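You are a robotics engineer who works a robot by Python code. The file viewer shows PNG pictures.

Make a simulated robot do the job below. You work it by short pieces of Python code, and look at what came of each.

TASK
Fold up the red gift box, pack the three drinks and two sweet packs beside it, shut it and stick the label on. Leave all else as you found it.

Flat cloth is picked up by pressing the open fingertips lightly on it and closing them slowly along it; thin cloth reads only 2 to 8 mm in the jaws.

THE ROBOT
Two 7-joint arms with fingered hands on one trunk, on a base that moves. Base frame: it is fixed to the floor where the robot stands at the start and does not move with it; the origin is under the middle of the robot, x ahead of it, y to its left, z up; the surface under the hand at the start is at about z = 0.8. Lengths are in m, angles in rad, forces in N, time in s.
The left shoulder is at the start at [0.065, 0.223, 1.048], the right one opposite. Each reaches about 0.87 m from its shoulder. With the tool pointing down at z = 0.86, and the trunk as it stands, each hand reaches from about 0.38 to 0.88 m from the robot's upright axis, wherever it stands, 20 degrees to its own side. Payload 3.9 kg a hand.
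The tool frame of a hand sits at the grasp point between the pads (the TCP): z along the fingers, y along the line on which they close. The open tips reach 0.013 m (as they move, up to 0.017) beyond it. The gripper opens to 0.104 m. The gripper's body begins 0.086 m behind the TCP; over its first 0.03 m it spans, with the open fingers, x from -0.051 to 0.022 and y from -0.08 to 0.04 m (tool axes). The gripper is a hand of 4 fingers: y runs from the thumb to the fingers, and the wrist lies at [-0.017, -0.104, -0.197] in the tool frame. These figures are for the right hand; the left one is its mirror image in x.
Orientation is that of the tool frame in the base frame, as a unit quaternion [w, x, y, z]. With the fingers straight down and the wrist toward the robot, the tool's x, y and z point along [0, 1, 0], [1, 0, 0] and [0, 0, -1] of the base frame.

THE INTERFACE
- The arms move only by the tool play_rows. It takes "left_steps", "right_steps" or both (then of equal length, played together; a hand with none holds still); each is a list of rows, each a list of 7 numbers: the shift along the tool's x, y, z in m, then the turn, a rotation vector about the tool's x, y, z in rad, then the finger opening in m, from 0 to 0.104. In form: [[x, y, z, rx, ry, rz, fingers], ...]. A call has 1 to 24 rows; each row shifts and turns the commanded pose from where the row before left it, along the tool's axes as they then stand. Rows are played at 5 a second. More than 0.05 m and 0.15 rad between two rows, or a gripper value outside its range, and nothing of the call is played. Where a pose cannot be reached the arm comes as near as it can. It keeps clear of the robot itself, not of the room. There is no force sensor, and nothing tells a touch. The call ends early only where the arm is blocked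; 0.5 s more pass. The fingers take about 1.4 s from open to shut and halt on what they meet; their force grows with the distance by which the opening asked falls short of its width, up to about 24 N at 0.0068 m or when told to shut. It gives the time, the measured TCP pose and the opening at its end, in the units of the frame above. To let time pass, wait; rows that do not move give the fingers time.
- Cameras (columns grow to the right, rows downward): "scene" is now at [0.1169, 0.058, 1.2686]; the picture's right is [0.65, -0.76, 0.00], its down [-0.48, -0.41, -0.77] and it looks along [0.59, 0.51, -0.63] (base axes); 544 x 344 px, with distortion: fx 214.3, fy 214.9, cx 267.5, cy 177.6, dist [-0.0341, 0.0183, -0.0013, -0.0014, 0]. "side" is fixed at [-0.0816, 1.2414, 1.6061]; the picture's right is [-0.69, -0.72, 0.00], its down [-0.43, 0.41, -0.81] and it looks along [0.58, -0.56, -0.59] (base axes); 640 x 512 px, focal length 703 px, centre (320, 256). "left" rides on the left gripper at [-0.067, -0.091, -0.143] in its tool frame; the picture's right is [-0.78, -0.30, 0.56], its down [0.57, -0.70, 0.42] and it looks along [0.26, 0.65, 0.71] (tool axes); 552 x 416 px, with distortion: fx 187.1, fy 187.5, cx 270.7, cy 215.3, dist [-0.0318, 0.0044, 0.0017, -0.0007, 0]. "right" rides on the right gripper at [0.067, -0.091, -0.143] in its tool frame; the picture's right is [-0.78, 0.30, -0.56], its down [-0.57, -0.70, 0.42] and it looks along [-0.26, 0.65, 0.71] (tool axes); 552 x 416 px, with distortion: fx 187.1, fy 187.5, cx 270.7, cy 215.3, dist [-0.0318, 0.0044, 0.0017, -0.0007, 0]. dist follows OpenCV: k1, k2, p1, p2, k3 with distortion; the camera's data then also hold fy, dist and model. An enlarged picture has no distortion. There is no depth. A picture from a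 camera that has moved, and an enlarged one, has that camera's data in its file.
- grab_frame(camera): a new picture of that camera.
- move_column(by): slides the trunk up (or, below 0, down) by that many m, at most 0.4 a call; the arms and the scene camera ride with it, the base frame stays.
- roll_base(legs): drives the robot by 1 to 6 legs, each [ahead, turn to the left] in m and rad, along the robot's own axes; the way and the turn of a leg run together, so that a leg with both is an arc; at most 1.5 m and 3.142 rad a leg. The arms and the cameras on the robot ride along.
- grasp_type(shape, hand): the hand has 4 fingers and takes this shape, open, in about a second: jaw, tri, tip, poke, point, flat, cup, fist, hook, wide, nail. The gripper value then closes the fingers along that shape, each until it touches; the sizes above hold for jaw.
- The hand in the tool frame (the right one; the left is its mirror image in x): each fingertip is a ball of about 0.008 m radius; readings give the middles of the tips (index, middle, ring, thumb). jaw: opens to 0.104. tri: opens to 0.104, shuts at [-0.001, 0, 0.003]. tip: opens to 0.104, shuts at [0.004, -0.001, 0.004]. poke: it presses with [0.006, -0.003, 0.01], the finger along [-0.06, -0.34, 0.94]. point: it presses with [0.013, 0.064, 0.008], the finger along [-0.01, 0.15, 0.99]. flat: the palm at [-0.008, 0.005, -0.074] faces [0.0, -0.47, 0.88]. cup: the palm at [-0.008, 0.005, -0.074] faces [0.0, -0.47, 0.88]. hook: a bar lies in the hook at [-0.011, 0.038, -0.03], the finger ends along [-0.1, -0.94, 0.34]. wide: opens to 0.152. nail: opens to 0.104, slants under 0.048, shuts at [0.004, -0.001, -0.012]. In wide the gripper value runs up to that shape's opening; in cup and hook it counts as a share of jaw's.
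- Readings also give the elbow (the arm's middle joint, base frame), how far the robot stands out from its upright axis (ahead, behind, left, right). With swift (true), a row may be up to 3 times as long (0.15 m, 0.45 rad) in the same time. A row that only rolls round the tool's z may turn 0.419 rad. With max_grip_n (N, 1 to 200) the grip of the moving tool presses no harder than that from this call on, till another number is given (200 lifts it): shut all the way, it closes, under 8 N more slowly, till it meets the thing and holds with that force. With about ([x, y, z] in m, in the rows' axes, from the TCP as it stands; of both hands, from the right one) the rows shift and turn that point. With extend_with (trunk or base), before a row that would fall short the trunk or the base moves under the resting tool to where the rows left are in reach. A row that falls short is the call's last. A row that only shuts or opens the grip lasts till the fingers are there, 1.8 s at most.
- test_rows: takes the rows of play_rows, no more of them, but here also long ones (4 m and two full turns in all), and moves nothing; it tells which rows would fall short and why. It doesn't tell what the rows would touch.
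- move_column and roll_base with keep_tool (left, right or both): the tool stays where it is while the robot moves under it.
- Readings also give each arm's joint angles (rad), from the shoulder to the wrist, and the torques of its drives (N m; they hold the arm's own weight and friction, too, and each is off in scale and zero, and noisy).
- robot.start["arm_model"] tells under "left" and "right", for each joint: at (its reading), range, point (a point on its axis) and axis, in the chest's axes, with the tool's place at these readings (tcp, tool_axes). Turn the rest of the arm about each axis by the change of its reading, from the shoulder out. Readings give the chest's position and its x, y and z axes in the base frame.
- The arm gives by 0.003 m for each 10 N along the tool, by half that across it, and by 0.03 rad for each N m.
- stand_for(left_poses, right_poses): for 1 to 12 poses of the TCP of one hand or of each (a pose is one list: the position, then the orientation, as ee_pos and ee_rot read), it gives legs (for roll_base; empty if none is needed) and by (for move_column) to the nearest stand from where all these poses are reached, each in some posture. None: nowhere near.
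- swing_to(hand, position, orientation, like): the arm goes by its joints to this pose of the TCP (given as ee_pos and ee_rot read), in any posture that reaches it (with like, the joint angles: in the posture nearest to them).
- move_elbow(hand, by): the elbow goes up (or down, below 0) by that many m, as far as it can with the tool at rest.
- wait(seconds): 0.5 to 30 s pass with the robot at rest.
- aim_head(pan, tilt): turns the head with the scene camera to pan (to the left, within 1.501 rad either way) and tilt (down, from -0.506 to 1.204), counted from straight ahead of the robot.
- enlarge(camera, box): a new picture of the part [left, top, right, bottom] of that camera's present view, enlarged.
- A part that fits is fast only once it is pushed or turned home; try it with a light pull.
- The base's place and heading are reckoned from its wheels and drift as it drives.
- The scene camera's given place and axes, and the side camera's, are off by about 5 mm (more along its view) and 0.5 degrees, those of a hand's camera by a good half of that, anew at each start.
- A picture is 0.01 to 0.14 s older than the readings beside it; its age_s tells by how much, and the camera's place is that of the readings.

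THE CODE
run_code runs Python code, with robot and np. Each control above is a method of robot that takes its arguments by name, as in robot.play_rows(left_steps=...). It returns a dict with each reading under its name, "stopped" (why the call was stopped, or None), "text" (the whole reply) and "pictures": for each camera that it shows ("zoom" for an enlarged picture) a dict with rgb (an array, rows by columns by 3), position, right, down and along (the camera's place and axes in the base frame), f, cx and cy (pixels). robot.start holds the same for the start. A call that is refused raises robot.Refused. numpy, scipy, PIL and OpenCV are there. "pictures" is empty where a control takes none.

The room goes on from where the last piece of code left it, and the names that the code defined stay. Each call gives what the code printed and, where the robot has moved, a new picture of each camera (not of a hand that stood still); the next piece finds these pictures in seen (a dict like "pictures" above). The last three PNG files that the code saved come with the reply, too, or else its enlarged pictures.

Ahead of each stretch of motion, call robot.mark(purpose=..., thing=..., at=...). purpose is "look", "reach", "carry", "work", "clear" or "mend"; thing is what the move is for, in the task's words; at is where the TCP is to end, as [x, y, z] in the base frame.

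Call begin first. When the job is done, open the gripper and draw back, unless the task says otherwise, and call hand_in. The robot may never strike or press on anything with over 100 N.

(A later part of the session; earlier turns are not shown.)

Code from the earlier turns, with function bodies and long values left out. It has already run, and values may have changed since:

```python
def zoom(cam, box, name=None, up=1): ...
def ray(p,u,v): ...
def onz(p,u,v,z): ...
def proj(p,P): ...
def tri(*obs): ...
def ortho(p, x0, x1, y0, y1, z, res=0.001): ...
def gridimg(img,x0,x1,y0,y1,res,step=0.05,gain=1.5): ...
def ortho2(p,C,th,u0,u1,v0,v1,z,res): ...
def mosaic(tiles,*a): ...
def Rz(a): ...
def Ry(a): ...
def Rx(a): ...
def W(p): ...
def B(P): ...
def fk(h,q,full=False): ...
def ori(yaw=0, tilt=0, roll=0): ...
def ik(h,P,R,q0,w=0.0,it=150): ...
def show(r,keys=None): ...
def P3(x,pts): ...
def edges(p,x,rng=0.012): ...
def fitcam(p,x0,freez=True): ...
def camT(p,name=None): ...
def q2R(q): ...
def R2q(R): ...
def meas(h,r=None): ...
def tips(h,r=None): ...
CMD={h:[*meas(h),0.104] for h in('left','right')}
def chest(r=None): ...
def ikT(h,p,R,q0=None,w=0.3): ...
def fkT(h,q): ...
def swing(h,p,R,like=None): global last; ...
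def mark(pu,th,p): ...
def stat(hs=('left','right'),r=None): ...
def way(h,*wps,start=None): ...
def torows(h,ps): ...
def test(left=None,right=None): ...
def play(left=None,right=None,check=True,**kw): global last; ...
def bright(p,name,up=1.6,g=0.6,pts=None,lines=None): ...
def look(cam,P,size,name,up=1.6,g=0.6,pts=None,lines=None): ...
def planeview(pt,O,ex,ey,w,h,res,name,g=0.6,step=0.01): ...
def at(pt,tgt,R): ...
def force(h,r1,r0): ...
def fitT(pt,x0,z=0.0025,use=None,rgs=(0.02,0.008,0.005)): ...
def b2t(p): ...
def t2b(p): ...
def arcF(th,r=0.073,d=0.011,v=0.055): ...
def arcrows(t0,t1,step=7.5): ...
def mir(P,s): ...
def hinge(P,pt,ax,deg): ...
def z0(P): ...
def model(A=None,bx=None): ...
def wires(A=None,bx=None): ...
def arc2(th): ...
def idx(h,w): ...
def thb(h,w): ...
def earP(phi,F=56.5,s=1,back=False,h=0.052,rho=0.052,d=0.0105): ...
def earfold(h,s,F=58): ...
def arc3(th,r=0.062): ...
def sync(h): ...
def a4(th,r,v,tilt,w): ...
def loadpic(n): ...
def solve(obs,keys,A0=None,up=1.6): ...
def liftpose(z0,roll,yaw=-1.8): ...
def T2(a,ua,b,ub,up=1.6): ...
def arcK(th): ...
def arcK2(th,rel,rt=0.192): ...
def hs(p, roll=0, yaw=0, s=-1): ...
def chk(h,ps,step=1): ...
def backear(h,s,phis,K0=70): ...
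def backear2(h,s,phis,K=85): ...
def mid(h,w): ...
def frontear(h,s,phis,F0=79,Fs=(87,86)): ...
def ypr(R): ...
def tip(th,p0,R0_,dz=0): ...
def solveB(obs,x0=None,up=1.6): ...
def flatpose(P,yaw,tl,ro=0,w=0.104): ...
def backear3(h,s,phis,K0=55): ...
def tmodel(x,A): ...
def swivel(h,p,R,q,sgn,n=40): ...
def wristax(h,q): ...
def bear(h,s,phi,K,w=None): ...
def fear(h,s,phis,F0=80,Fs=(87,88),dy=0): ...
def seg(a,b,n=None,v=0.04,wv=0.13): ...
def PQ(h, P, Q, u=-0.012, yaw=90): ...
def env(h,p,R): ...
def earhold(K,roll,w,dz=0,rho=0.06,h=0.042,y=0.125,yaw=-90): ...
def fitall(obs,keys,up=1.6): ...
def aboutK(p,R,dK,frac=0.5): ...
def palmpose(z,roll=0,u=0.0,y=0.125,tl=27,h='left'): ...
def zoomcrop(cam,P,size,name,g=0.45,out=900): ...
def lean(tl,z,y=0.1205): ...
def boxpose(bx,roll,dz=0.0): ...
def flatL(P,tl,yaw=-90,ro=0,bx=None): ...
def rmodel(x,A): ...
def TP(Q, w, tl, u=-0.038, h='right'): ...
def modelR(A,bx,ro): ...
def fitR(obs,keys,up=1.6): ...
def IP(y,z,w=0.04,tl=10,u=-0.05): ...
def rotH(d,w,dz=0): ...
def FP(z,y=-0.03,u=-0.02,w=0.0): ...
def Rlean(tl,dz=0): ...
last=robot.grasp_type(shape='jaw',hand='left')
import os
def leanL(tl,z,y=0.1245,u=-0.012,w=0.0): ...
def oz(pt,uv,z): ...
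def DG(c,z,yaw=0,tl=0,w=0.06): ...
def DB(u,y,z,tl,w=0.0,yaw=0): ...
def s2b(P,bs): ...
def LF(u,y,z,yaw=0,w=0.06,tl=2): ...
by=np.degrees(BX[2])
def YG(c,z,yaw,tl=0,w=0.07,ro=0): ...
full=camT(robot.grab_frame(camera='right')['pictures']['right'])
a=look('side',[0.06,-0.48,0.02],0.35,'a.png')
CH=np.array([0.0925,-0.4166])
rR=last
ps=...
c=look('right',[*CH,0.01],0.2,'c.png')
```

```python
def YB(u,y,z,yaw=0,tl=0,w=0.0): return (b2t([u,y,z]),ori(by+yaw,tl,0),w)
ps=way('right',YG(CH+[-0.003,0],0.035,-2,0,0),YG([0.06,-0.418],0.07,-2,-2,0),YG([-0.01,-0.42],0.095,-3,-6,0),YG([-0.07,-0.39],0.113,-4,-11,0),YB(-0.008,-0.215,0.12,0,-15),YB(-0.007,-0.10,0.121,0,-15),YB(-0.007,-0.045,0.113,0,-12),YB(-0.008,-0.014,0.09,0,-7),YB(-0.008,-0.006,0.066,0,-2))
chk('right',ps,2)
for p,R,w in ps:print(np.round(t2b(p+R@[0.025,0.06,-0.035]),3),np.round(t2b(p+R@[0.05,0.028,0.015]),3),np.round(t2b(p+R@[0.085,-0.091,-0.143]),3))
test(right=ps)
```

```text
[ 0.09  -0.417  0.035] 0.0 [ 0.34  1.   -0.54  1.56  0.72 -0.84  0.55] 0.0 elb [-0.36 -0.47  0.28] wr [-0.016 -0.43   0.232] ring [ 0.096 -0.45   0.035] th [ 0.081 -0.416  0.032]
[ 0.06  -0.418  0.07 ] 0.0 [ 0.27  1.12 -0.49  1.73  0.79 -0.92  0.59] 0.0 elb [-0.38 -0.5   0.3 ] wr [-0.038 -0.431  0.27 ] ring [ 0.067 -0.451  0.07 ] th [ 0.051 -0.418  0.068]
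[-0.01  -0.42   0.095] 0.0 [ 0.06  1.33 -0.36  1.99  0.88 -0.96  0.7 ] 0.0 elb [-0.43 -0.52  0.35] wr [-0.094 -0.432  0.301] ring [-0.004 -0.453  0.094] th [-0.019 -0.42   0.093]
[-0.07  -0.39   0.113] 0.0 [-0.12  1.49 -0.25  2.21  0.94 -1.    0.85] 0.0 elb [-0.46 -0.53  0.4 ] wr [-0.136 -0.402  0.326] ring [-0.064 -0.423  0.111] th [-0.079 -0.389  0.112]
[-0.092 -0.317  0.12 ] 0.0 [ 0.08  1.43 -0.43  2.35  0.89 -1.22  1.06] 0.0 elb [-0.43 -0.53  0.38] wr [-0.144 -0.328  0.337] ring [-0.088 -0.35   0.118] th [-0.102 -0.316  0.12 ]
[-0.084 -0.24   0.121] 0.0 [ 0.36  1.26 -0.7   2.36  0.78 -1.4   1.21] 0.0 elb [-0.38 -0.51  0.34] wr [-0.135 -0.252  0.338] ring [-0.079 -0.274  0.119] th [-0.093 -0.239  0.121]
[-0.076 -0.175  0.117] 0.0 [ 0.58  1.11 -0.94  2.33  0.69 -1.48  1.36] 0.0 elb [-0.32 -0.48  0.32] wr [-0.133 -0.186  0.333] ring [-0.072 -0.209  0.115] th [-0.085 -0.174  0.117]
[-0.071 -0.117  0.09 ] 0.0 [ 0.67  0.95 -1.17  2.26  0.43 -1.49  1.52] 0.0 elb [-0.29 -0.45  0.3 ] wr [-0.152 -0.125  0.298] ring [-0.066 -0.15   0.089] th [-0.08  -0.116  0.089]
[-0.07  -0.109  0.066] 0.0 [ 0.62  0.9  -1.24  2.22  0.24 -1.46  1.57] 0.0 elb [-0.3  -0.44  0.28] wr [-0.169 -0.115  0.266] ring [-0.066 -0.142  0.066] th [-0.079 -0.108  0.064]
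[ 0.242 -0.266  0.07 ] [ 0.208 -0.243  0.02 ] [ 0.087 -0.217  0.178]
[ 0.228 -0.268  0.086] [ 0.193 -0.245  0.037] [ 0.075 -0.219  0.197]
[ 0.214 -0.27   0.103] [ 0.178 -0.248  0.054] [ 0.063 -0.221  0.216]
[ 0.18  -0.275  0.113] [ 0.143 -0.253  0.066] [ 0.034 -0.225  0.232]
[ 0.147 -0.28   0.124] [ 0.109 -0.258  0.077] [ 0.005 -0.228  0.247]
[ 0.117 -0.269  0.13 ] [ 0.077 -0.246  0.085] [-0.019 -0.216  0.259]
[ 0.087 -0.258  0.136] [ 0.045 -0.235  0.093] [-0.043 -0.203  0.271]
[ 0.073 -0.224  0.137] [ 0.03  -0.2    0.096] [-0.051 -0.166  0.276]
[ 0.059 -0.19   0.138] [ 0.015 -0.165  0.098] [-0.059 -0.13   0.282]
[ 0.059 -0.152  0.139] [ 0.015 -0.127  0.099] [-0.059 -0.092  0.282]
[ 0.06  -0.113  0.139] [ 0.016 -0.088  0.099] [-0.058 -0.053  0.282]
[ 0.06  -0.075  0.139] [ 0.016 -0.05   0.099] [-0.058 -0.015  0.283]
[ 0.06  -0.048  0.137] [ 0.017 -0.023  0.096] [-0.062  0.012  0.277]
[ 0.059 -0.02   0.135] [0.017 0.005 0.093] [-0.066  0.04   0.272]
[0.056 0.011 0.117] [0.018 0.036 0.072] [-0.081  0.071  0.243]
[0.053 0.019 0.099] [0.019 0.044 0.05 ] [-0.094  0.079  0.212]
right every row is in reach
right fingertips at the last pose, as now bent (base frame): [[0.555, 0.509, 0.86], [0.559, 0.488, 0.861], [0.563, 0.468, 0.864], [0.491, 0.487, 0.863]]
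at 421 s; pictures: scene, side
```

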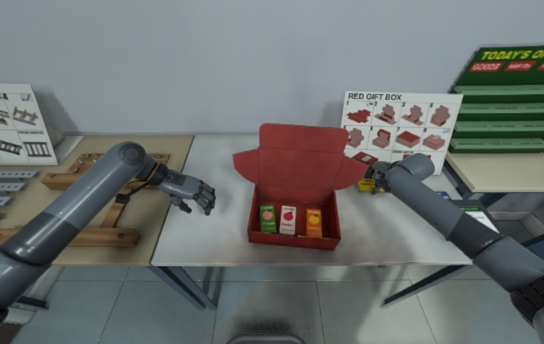

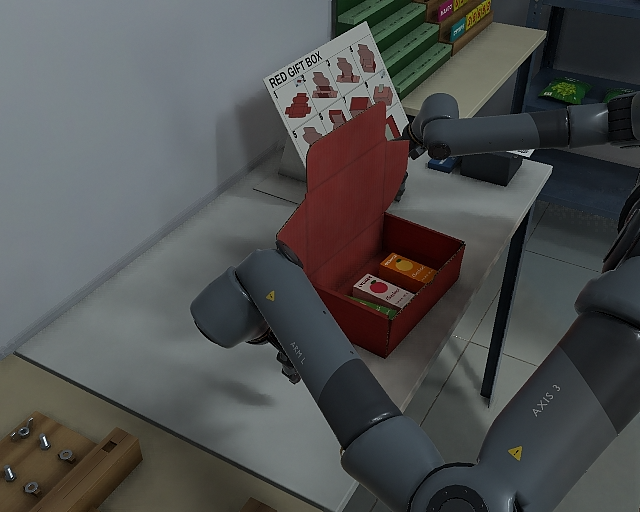

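```python
mark('carry','peanut chikki sweet pack',YB(-0.008,-0.005,0.045)[0])
play(right=ps);stat(['right']);rR=last
b=look('scene',b2t([0,0.0,0.04]),0.38,'b.png')
a=look('side',b2t([0,0,0.05]),0.35,'a.png',lines=wires())
```

```text
right p [-0.0696 -0.1068  0.0667] dp mm [0.4 2.  0.7] dR [ 0.006 -0.002  0.007] w 0.0502 jaw q [ 0.45  0.78 -1.07  2.18  0.15 -1.5   1.4 ] tq [10.86, 2.97, 7.36, 5.96, -1.5, 0.26, 0.04]
   tips [[-0.037, -0.1003, 0.0615], [-0.0392, -0.1218, 0.0622], [-0.0417, -0.142, 0.0658], [-0.1041, -0.1041, 0.0651]]
at 424 s; pictures: scene, right, side, b.png, a.png
```

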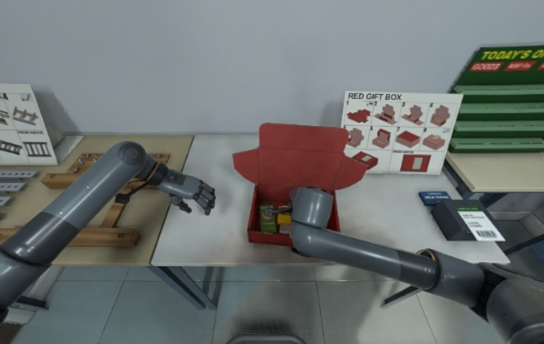

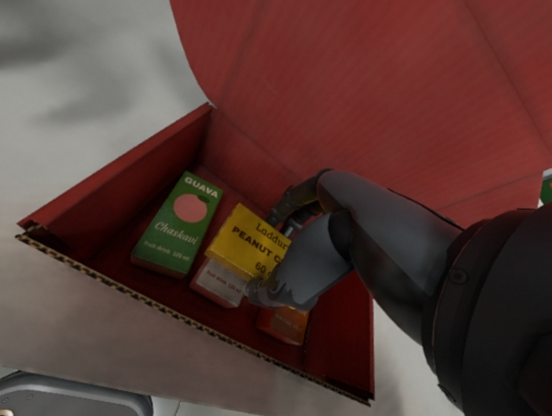

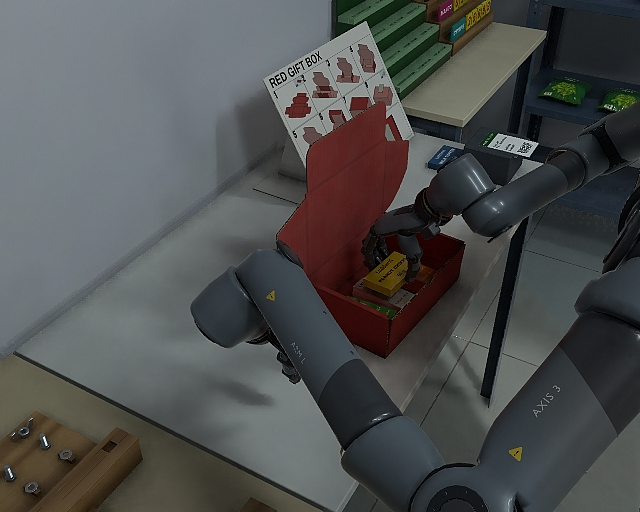

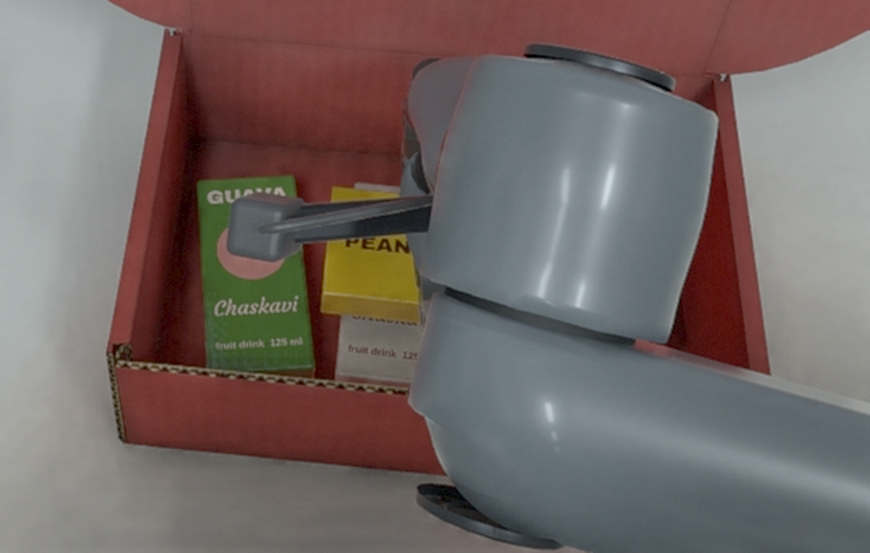

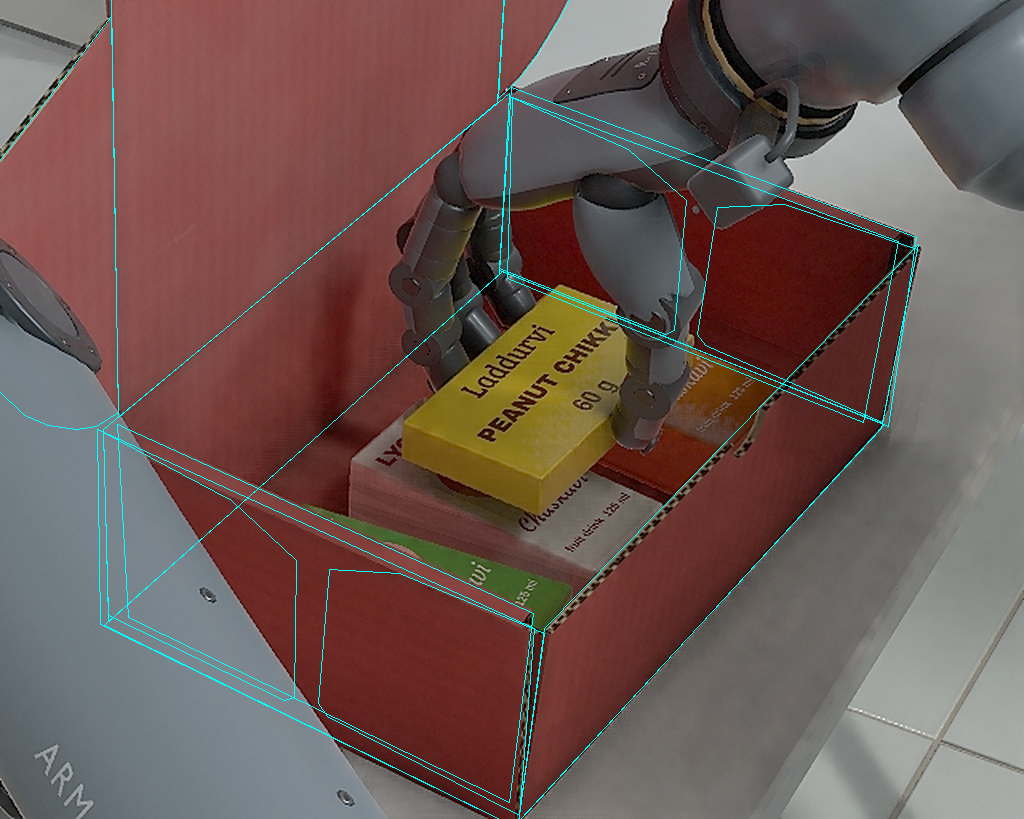

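```python
play(right=[YB(-0.011,-0.012,0.053,0,-1),YB(-0.011,-0.014,0.0452,0,0),YB(-0.011,-0.014,0.0452,0,0,0.056),YB(-0.011,-0.014,0.0455,0,0,0.064)])
stat(['right']);print(force('right',last,rR))
TF=np.array([0.033,-0.634])
ps=way('right',YB(-0.009,-0.016,0.07,0,-4,0.064),YB(-0.008,-0.03,0.1,0,-11,0.066),YB(-0.008,-0.07,0.116,0,-15,0.068),YB(-0.01,-0.2,0.116,-4,-15,0.075),YG([-0.075,-0.41],0.112,-24,-9,0.085),YG([-0.035,-0.49],0.11,-50,-4,0.095),YG([0.01,-0.555],0.105,-74,-1,0.104),YG([0.032,-0.605],0.09,-88,0,0.104),YG([0.035,-0.631],0.06,-90,0,0.104))
chk('right',ps,2)
for p,R,w in ps[::2]:print(np.round(t2b(p+R@[0.025,0.07,-0.035]),3),'cam',np.round(t2b(p+R@[0.08,-0.1,-0.143]),3),np.round(p+R@[0.08,-0.1,-0.143],3),'ring',np.round(p+R@[-0.045,0.066,0.01],3))
test(right=ps+[YG([0.035,-0.634],0.014,-90,0,0.104)])
```

```text
right p [-0.0723 -0.1156  0.0444] dp mm [ 1.5  0.8 -1.1] dR [0.005 0.003 0.001] w 0.0648 jaw q [ 0.41  0.81 -1.11  2.16  0.07 -1.44  1.43] tq [9.32, 2.23, 5.99, 6.3, -1.16, -0.04, -0.04]
   tips [[-0.0309, -0.1085, 0.0407], [-0.0348, -0.1309, 0.0397], [-0.0359, -0.1525, 0.0445], [-0.1127, -0.1114, 0.0418]]
[ 3.4  0.4 -0. ]
[-0.072 -0.119  0.07 ] 0.064 [ 0.45  0.83 -1.04  2.21  0.22 -1.51  1.39] 0.0 elb [-0.33 -0.43  0.25] wr [-0.164 -0.126  0.273] ring [-0.036 -0.156  0.067] th [-0.113 -0.114  0.07 ]
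[-0.075 -0.153  0.108] 0.067 [ 0.56  1.   -0.95  2.29  0.61 -1.53  1.36] 0.0 elb [-0.32 -0.46  0.3 ] wr [-0.134 -0.163  0.323] ring [-0.038 -0.19   0.099] th [-0.116 -0.148  0.115]
[-0.081 -0.205  0.116] 0.07 [ 0.55  1.23 -0.91  2.35  0.76 -1.4   1.34] 0.0 elb [-0.34 -0.5   0.35] wr [-0.133 -0.215  0.333] ring [-0.044 -0.243  0.105] th [-0.124 -0.199  0.125]
[-0.089 -0.269  0.116] 0.073 [ 0.42  1.45 -0.81  2.38  0.83 -1.23  1.3 ] 0.0 elb [-0.39 -0.52  0.39] wr [-0.141 -0.278  0.333] ring [-0.052 -0.309  0.104] th [-0.133 -0.262  0.125]
[-0.087 -0.338  0.115] 0.078 [ 0.26  1.64 -0.7   2.35  0.86 -1.06  1.32] 0.0 elb [-0.42 -0.53  0.44] wr [-0.147 -0.339  0.33 ] ring [-0.051 -0.381  0.104] th [-0.133 -0.326  0.123]
[-0.075 -0.41   0.112] 0.085 [ 0.11  1.76 -0.63  2.25  0.82 -0.9   1.44] 0.0 elb [-0.44 -0.53  0.47] wr [-0.148 -0.396  0.323] ring [-0.043 -0.46   0.104] th [-0.122 -0.389  0.118]
[-0.055 -0.45   0.111] 0.09 [ 0.12  1.68 -0.6   2.15  0.78 -1.02  1.57] 0.0 elb [-0.43 -0.53  0.45] wr [-0.13  -0.414  0.318] ring [-0.033 -0.508  0.105] th [-0.098 -0.418  0.115]
[-0.035 -0.49   0.11 ] 0.095 [ 0.17  1.58 -0.61  2.03  0.75 -1.15  1.68] 0.0 elb [-0.43 -0.53  0.42] wr [-0.106 -0.432  0.313] ring [-0.025 -0.554  0.106] th [-0.071 -0.447  0.111]
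[-0.012 -0.522  0.108] 0.1 [ 0.29  1.46 -0.66  1.88  0.73 -1.29  1.75] 0.0 elb [-0.4  -0.53  0.39] wr [-0.072 -0.446  0.309] ring [-0.015 -0.589  0.105] th [-0.04  -0.471  0.108]
[ 0.01  -0.555  0.105] 0.104 [ 0.43  1.36 -0.73  1.69  0.72 -1.4   1.83] 0.0 elb [-0.37 -0.52  0.37] wr [-0.034 -0.463  0.303] ring [-0.005 -0.622  0.104] th [-0.007 -0.496  0.104]
[ 0.032 -0.605  0.09 ] 0.104 [ 0.59  1.22 -0.82  1.36  0.73 -1.45  1.88] 0.0 elb [-0.33 -0.49  0.35] wr [ 0.011 -0.501  0.287] ring [ 0.001 -0.666  0.09 ] th [ 0.03  -0.544  0.088]
[ 0.035 -0.631  0.06 ] 0.104 [ 0.62  1.14 -0.86  1.19  0.71 -1.37  1.85] 0.0 elb [-0.32 -0.48  0.34] wr [ 0.018 -0.527  0.257] ring [ 0.002 -0.691  0.06 ] th [ 0.035 -0.57   0.057]
[0.063 0.009 0.1  ] cam [-0.099  0.064  0.22 ] [-0.153 -0.029  0.22 ] ring [-0.012 -0.17   0.055]
[ 0.068 -0.025  0.126] cam [-0.073  0.03   0.27 ] [-0.131 -0.066  0.27 ] ring [-0.018 -0.204  0.083]
[ 0.069 -0.079  0.132] cam [-0.067 -0.021  0.28 ] [-0.13  -0.118  0.28 ] ring [-0.026 -0.257  0.089]
[ 0.068 -0.147  0.132] cam [-0.065 -0.084  0.28 ] [-0.135 -0.181  0.28 ] ring [-0.036 -0.323  0.089]
[ 0.079 -0.222  0.133] cam [-0.053 -0.146  0.276] [-0.129 -0.243  0.276] ring [-0.038 -0.397  0.09 ]
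[ 0.098 -0.305  0.136] cam [-0.029 -0.206  0.269] [-0.112 -0.306  0.269] ring [-0.035 -0.477  0.092]
[ 0.12  -0.36   0.138] cam [ 0.014 -0.232  0.264] [-0.073 -0.335  0.264] ring [-0.031 -0.525  0.094]
[ 0.137 -0.413  0.14 ] cam [ 0.058 -0.261  0.26 ] [-0.031 -0.37   0.26 ] ring [-0.028 -0.569  0.095]
[ 0.155 -0.456  0.139] cam [ 0.108 -0.288  0.255] [ 0.015 -0.402  0.255] ring [-0.022 -0.601  0.095]
[ 0.169 -0.497  0.139] cam [ 0.157 -0.32   0.25 ] [ 0.06  -0.439  0.25 ] ring [-0.015 -0.631  0.094]
[ 0.182 -0.554  0.125] cam [ 0.212 -0.378  0.233] [ 0.108 -0.502  0.233] ring [-0.011 -0.673  0.08 ]
right every row is in reach
right fingertips at the last pose, as now bent (base frame): [[0.8, -0.015, 0.809], [0.778, -0.02, 0.809], [0.757, -0.027, 0.813], [0.766, 0.06, 0.81]]
at 426 s; pictures: scene, right, side
```

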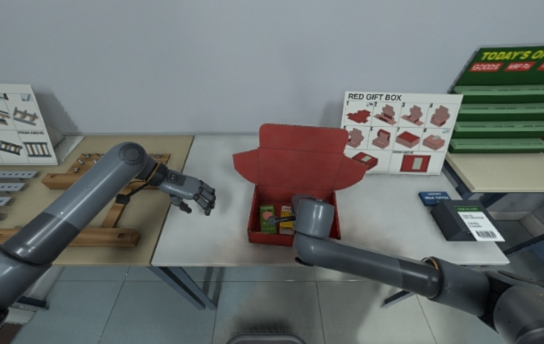

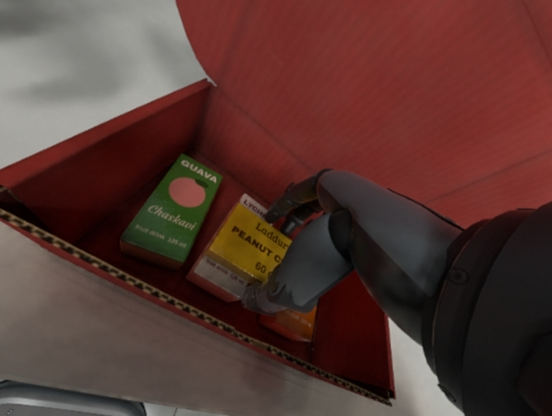

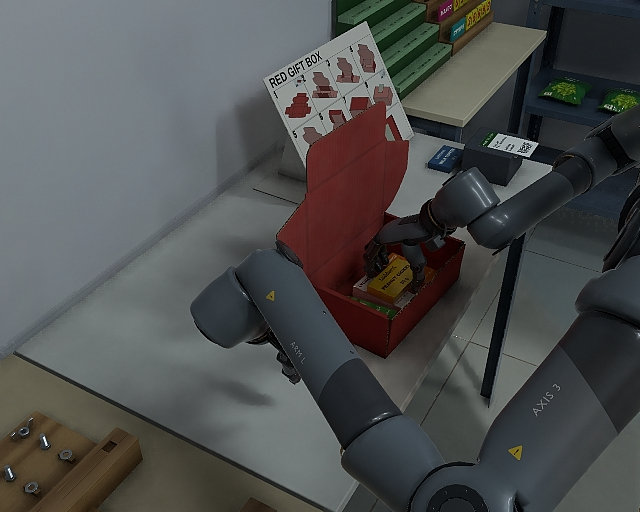

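```python
mark('reach','milk toffee sweet pack',[0.035,-0.634,0.014])
ps=way('right',YB(-0.009,-0.016,0.07,0,-4,0.064),YB(-0.008,-0.03,0.1,0,-11,0.064),YB(-0.008,-0.07,0.114,0,-15,0.064),YB(-0.008,-0.2,0.113,-3,-15,0.066),YG([-0.06,-0.395],0.10,-20,-11,0.08),YG([-0.012,-0.46],0.095,-45,-5,0.095),YG([0.025,-0.53],0.09,-70,-1,0.104))
chk('right',ps,3)
play(right=ps)
last=robot.grasp_type(shape='wide',hand='right');CMD['right'][2]=0.152
stat(['right']);print(last['right_fingertips'])
a=look('side',[0.03,-0.68,0.03],0.35,'a.png')
b=look('scene',[0.03,-0.68,0.03],0.35,'b.png')
```

```text
[-0.072 -0.119  0.07 ] 0.064 [ 0.45  0.83 -1.04  2.21  0.22 -1.51  1.39] 0.0 elb [-0.33 -0.43  0.25] wr [-0.164 -0.126  0.273] ring [-0.036 -0.156  0.067] th [-0.113 -0.114  0.07 ]
[-0.077 -0.172  0.114] 0.064 [ 0.59  1.1  -0.94  2.31  0.71 -1.48  1.35] 0.0 elb [-0.32 -0.48  0.32] wr [-0.128 -0.184  0.331] ring [-0.042 -0.209  0.104] th [-0.117 -0.168  0.122]
[-0.087 -0.269  0.113] 0.066 [ 0.42  1.45 -0.82  2.37  0.83 -1.23  1.28] 0.0 elb [-0.39 -0.52  0.39] wr [-0.139 -0.279  0.33 ] ring [-0.053 -0.308  0.103] th [-0.128 -0.263  0.122]
[-0.07  -0.364  0.104] 0.075 [ 0.25  1.62 -0.7   2.26  0.86 -1.01  1.28] 0.0 elb [-0.42 -0.53  0.43] wr [-0.133 -0.363  0.319] ring [-0.037 -0.408  0.095] th [-0.115 -0.351  0.112]
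[-0.036 -0.428  0.098] 0.087 [ 0.24  1.56 -0.68  2.1   0.77 -1.07  1.45] 0.0 elb [-0.42 -0.53  0.41] wr [-0.109 -0.4    0.307] ring [-0.011 -0.483  0.09 ] th [-0.08  -0.399  0.102]
[-0.003 -0.478  0.094] 0.097 [ 0.33  1.43 -0.72  1.91  0.7  -1.23  1.65] 0.0 elb [-0.4  -0.52  0.38] wr [-0.072 -0.417  0.297] ring [ 0.007 -0.542  0.09 ] th [-0.039 -0.433  0.095]
[ 0.025 -0.53   0.09 ] 0.104 [ 0.47  1.3  -0.79  1.67  0.68 -1.38  1.81] 0.0 elb [-0.36 -0.51  0.36] wr [-0.025 -0.441  0.288] ring [ 0.015 -0.598  0.089] th [ 0.004 -0.473  0.089]
right p [ 0.0256 -0.5278  0.0886] dp mm [ 0.6  2.2 -1.4] dR [ 0.003  0.001 -0.003] w 0.1436 wide q [ 0.32  1.08 -0.48  1.63  0.48 -1.49  1.64] tq [12.55, 11.39, 7.97, 3.76, -1.34, -0.1, -0.01]
   tips [[0.0675, -0.5993, 0.0992], [0.0434, -0.6086, 0.0986], [0.018, -0.6167, 0.0996], [-0.0024, -0.4501, 0.1028]]
[[0.0152, 0.0813, -0.0123], [-0.0106, 0.0819, -0.0117], [-0.0373, 0.0808, -0.0127], [0.0, -0.0828, -0.0125]]
at 432 s; pictures: scene, right, side, a.png, b.png
```

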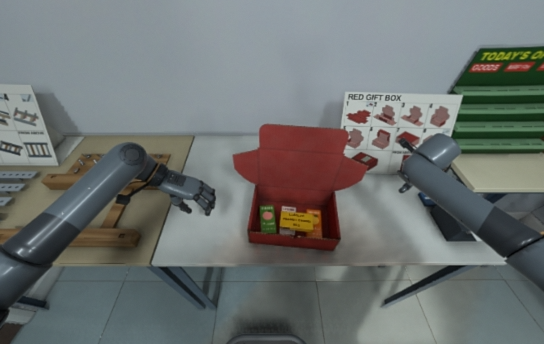

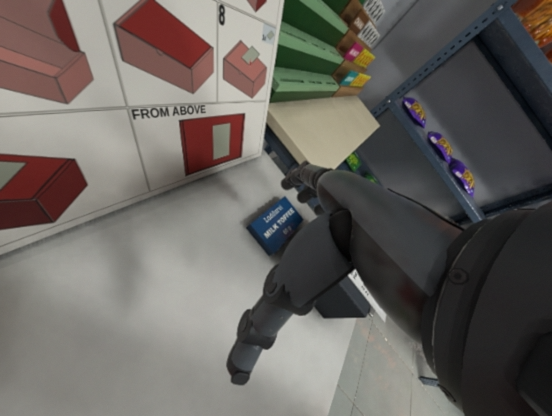

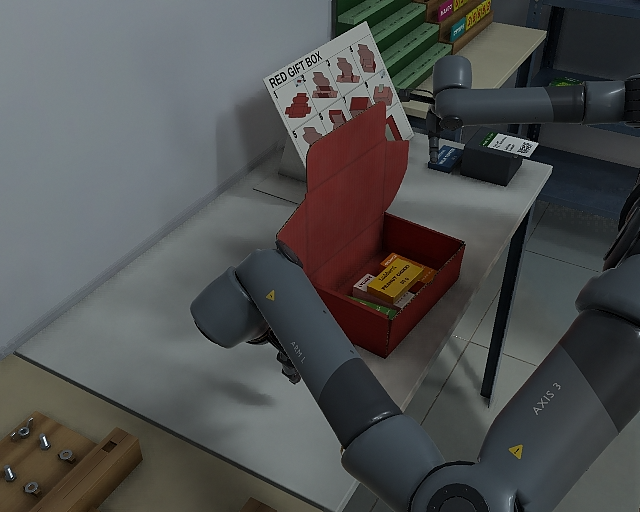

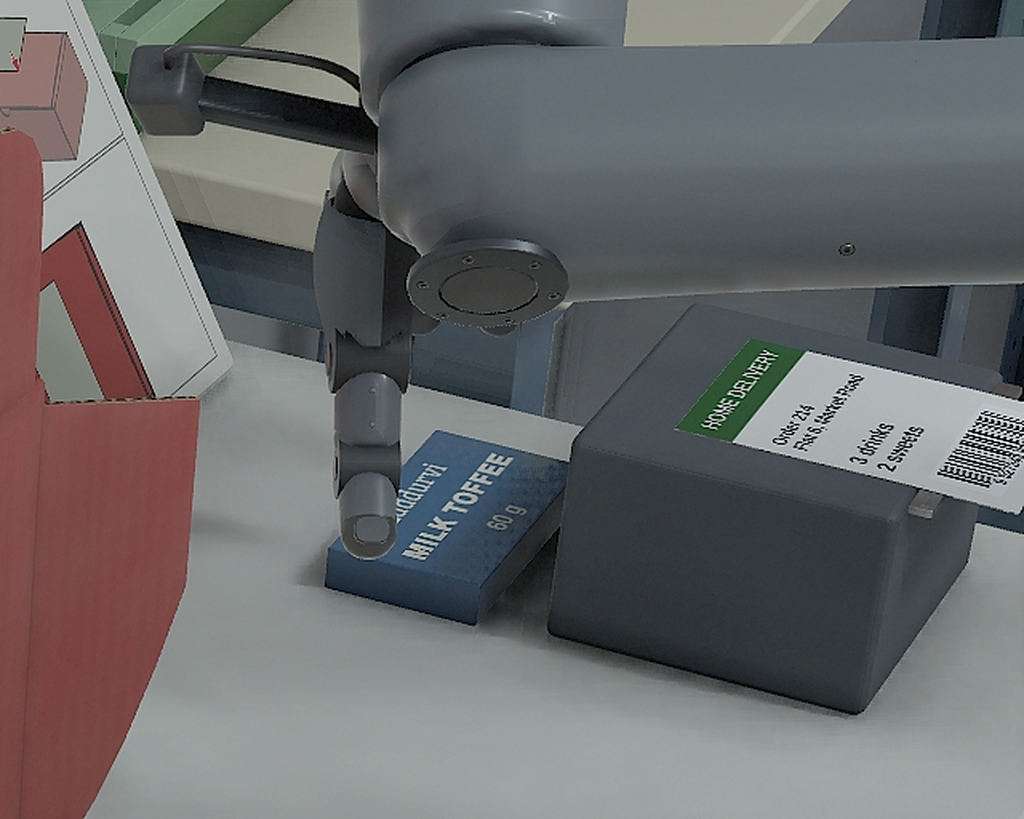

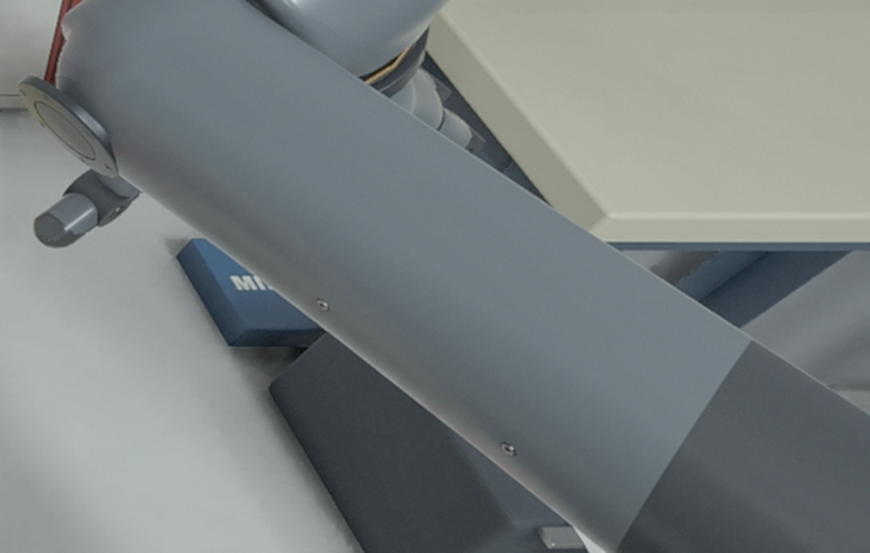

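```python
c=look('right',[0.03,-0.66,0.02],0.24,'c.png')
full=camT(seen['right'])
planeview(c,[0.03,-0.635,0.015],[0,-1,0],[1,0,0],0.16,0.12,0.0002,'a.png',step=0.01)
for z in (0.06,0.08,0.1):print(z,oz(b,(607,213),z),oz(b,(440,20),z))
```

```text
0.06 [ 0.0468 -0.7461  0.06  ] [ 0.1759 -0.7425  0.06  ]
0.08 [ 0.031  -0.7209  0.08  ] [ 0.1556 -0.7175  0.08  ]
0.1 [ 0.0151 -0.6958  0.1   ] [ 0.1353 -0.6924  0.1   ]
at 432 s; pictures: c.png, a.png
```

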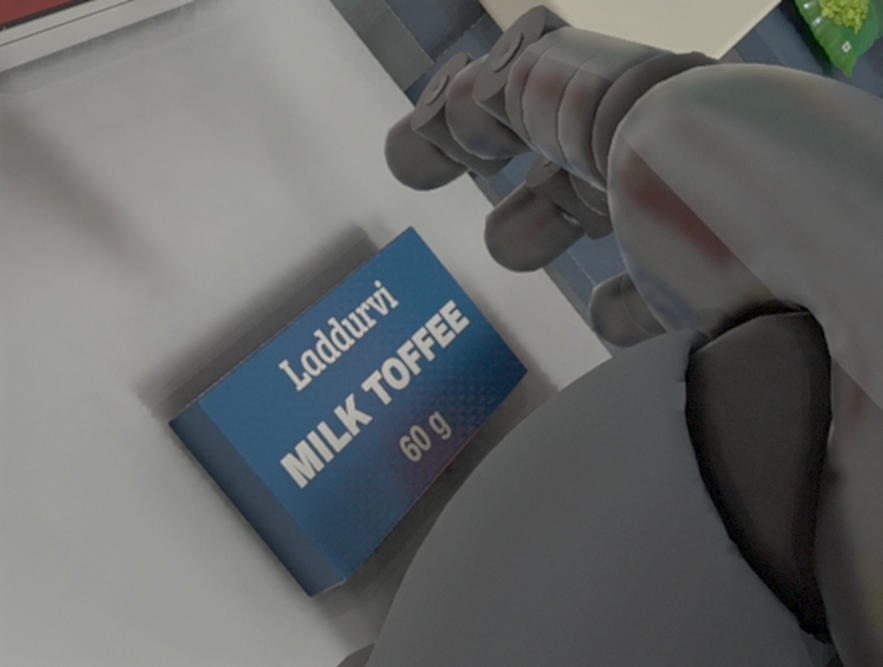

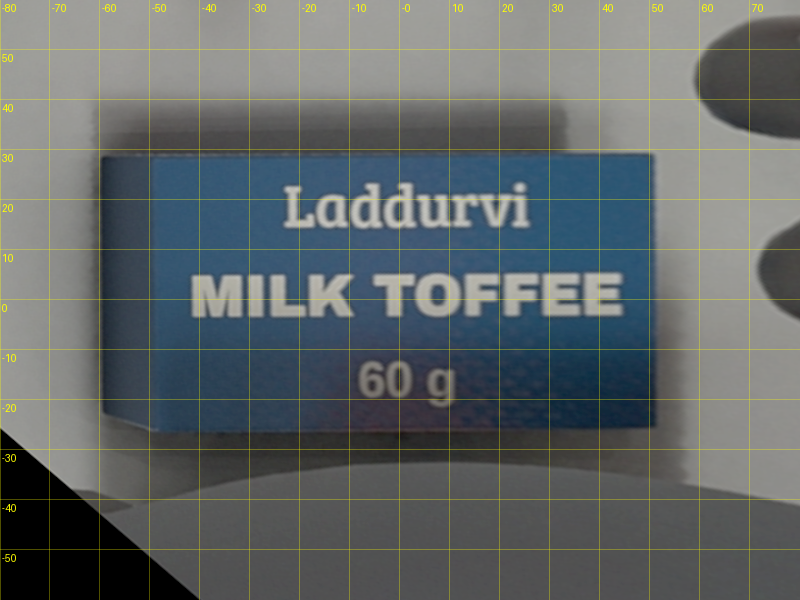

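```python
a=look('side',[-0.08,-0.57,0.05],0.3,'tmp.png');os.remove('tmp.png')
print(T2(a,(357,82),b,(607,213)),T2(a,(348,134),b,(590,242)))
print('table edge',oz(c,(330,0),0),oz(c,(610,350),0))
```

```text
(array([ 0.035 , -0.7312,  0.0687]), 0.0039) (array([ 0.0402, -0.7471,  0.0413]), 0.003)
table edge [ 0.1348 -0.7438  0.    ] [-0.0158 -0.7451  0.    ]
at 432 s; pictures: 1144_zoom.png
```

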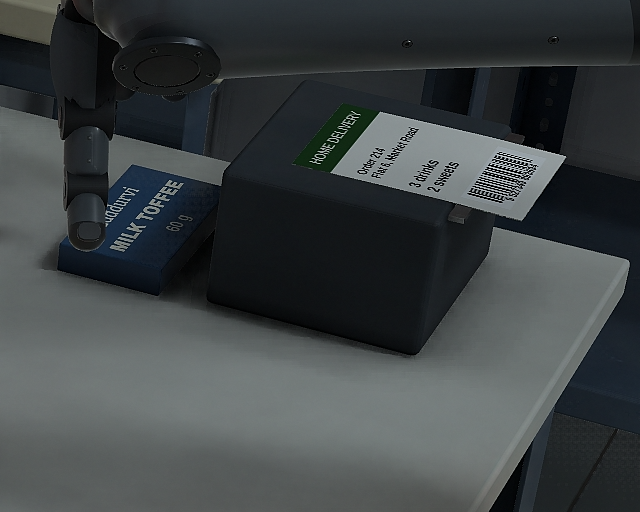

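```python
TF=np.array([0.039,-0.636])
ps=way('right',YG([0.035,-0.575],0.086,-82,0,0.135),YG([0.039,-0.612],0.072,-89,0,0.12),YG(TF+[0,0.004],0.05,-89.7,0,0.115),YG(TF,0.034,-89.7,0,0.114))
play(right=ps);stat(['right']);print(last['right_fingertips']);rR=last
a=look('side',[0.02,-0.63,0.03],0.22,'a.png')
c=look('right',[0.02,-0.64,0.02],0.22,'c.png')
```

```text
right p [ 0.0408 -0.6345  0.0343] dp mm [1.8 1.5 0.3] dR [0.001 0.004 0.002] w 0.1246 wide q [ 0.54  0.92 -0.56  1.    0.44 -1.37  1.7 ] tq [14.52, 12.0, 5.41, 3.9, -1.53, 0.01, 0.08]
   tips [[0.0542, -0.6994, 0.0347], [0.0299, -0.702, 0.035], [0.0068, -0.7003, 0.0363], [0.04, -0.5636, 0.0382]]
[[0.0129, 0.065, -0.0005], [-0.0114, 0.0674, -0.0007], [-0.0345, 0.0655, -0.0019], [-0.0003, -0.0709, -0.0039]]
at 433 s; pictures: scene, right, side, a.png, c.png
```

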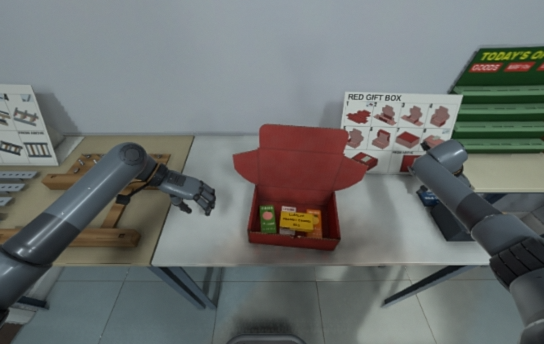

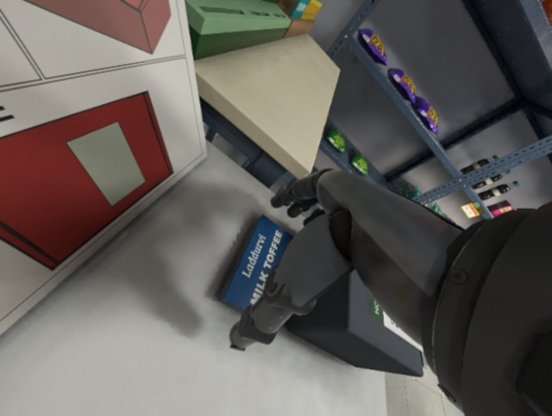

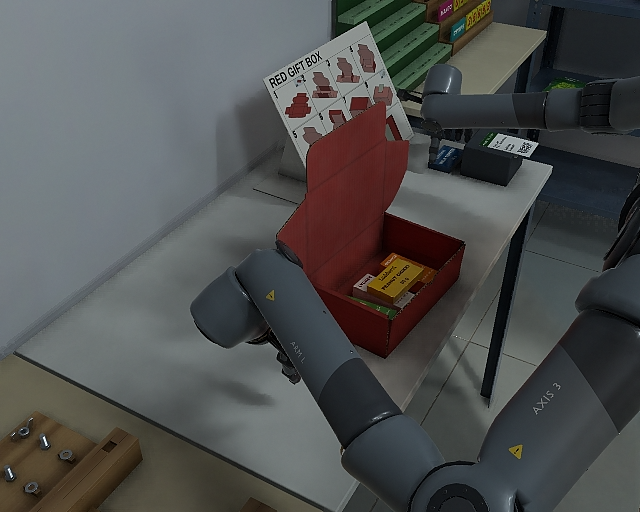

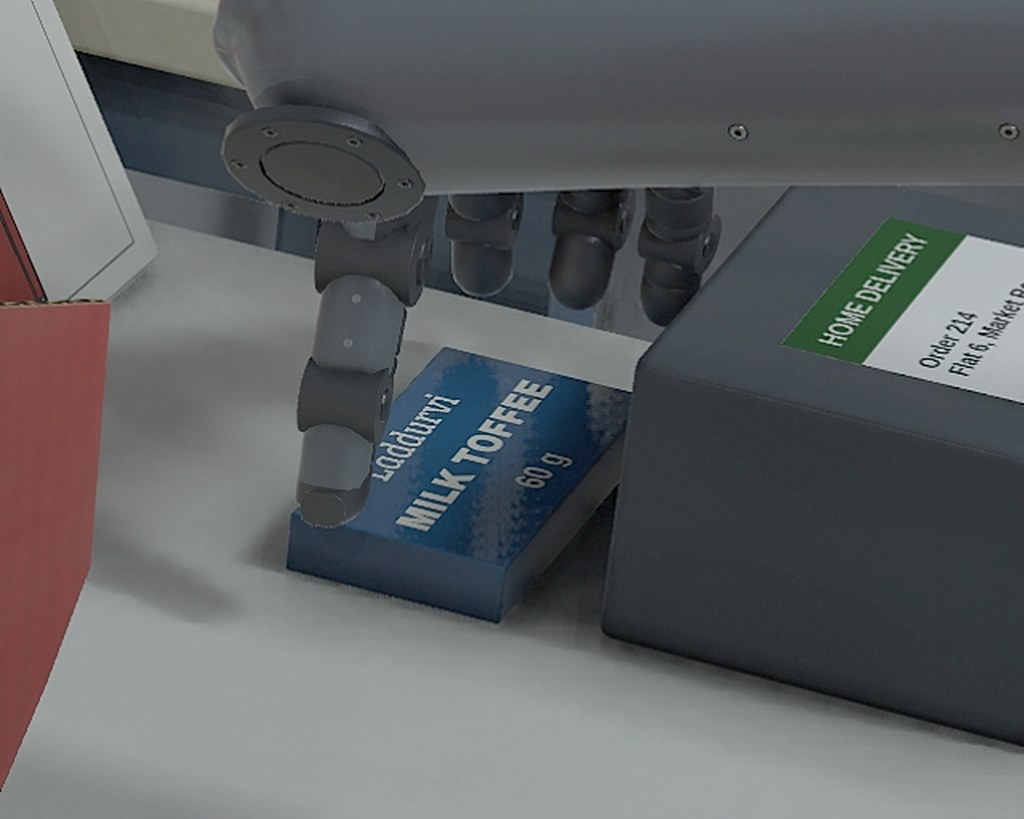

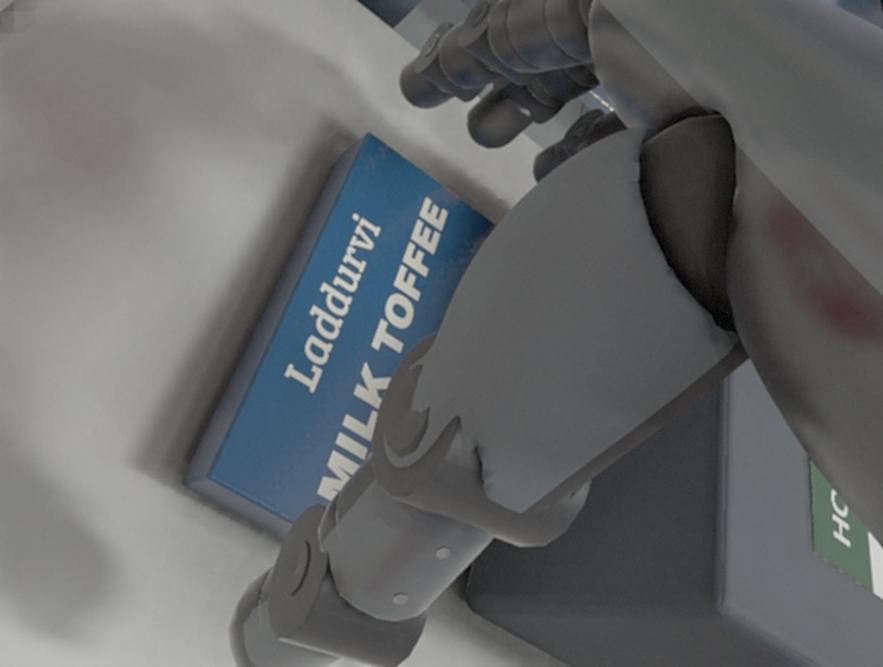

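```python
TF=np.array([0.0378,-0.6368])
ps=[YG(TF,0.022,-89.7,0.5,0.114),YG(TF,0.0132,-89.7,1,0.114),YG(TF,0.0132,-89.7,1,0.114),YG(TF,0.0132,-89.7,1,0.0)]
play(right=ps,max_grip_n=8);stat(['right']);print(force('right',last,rR))
a=look('side',[0.02,-0.63,0.03],0.22,'a.png')
c=look('right',[0.02,-0.64,0.02],0.22,'c.png')
```

```text
right p [ 0.0403 -0.6347  0.0131] dp mm [ 2.5  2.1 -0.1] dR [0.004 0.002 0.   ] w 0.1169 wide q [ 0.55  0.9  -0.61  0.96  0.44 -1.32  1.73] tq [13.8, 12.54, 5.47, 3.07, -1.14, -0.27, -0.03]
   tips [[0.0536, -0.692, 0.0111], [0.0296, -0.6897, 0.0095], [0.0057, -0.6903, 0.0141], [0.0393, -0.5733, 0.0123]]
[1.4 0.4 0.7]
at 435 s; pictures: scene, right, side, a.png, c.png
```

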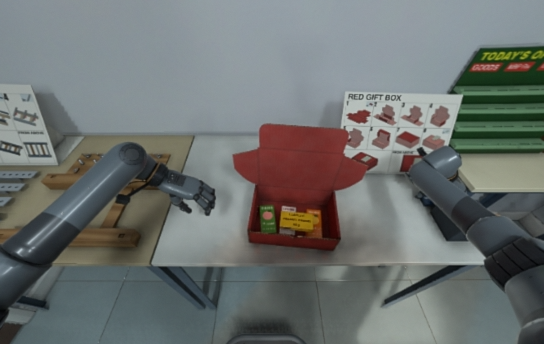

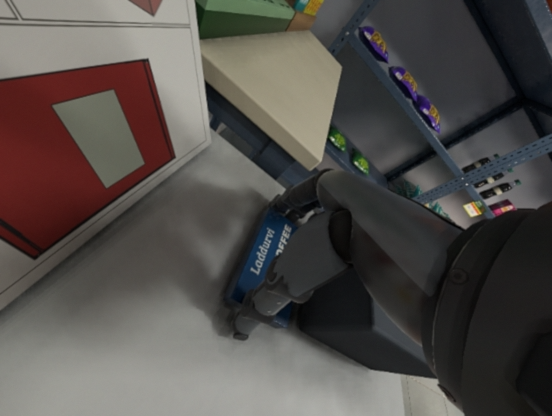

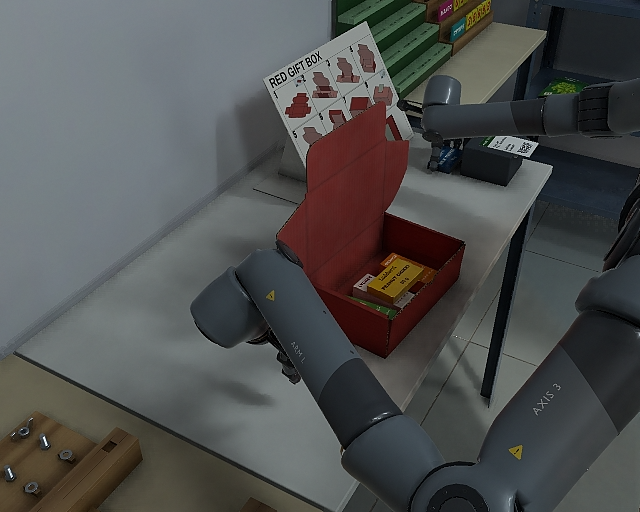

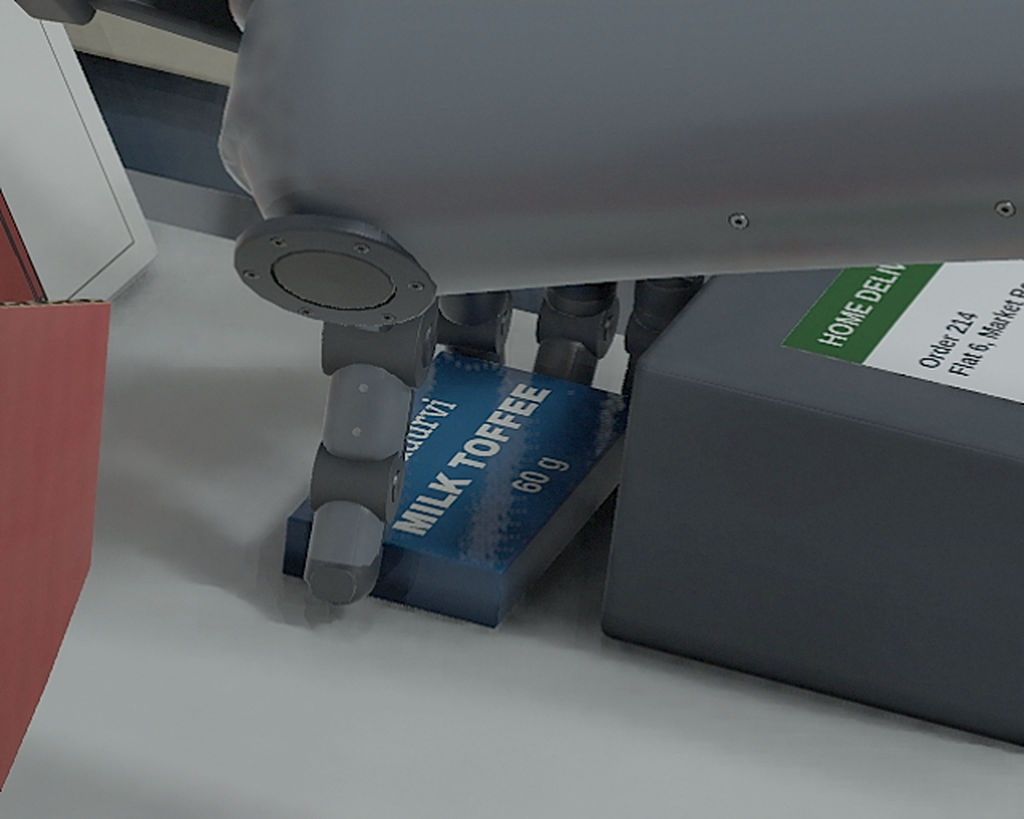

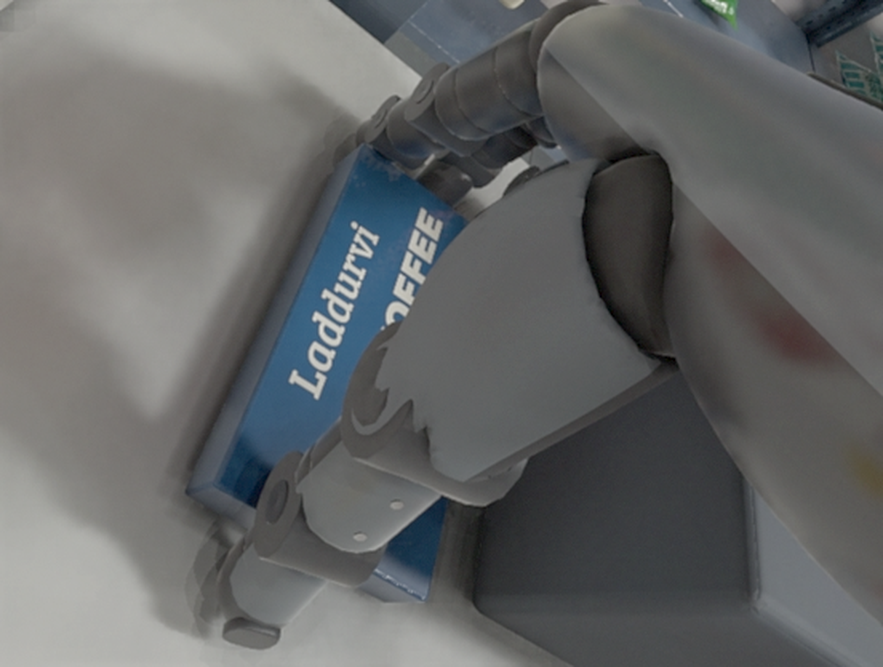

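```python
last=robot.wait(seconds=0.5);stat(['right']);print(last['right_fingertips'])
c=look('right',[0.03,-0.6,0.02],0.14,'c.png')
```

```text
right p [ 0.0404 -0.6345  0.0133] dp mm [2.6 2.3 0.1] dR [0.006 0.002 0.   ] w 0.0964 wide q [ 0.55  0.9  -0.61  0.96  0.44 -1.32  1.73] tq [12.98, 12.01, 5.06, 2.53, -1.23, -0.12, -0.02]
   tips [[0.0537, -0.6918, 0.0112], [0.0297, -0.6895, 0.0096], [0.007, -0.6887, 0.0136], [0.0395, -0.5743, 0.0121]]
[[0.013, 0.0573, 0.0028], [-0.011, 0.0549, 0.0044], [-0.0337, 0.054, 0.0004], [-0.0005, -0.0602, 0.0005]]
at 436 s; pictures: scene, right, side, c.png
```

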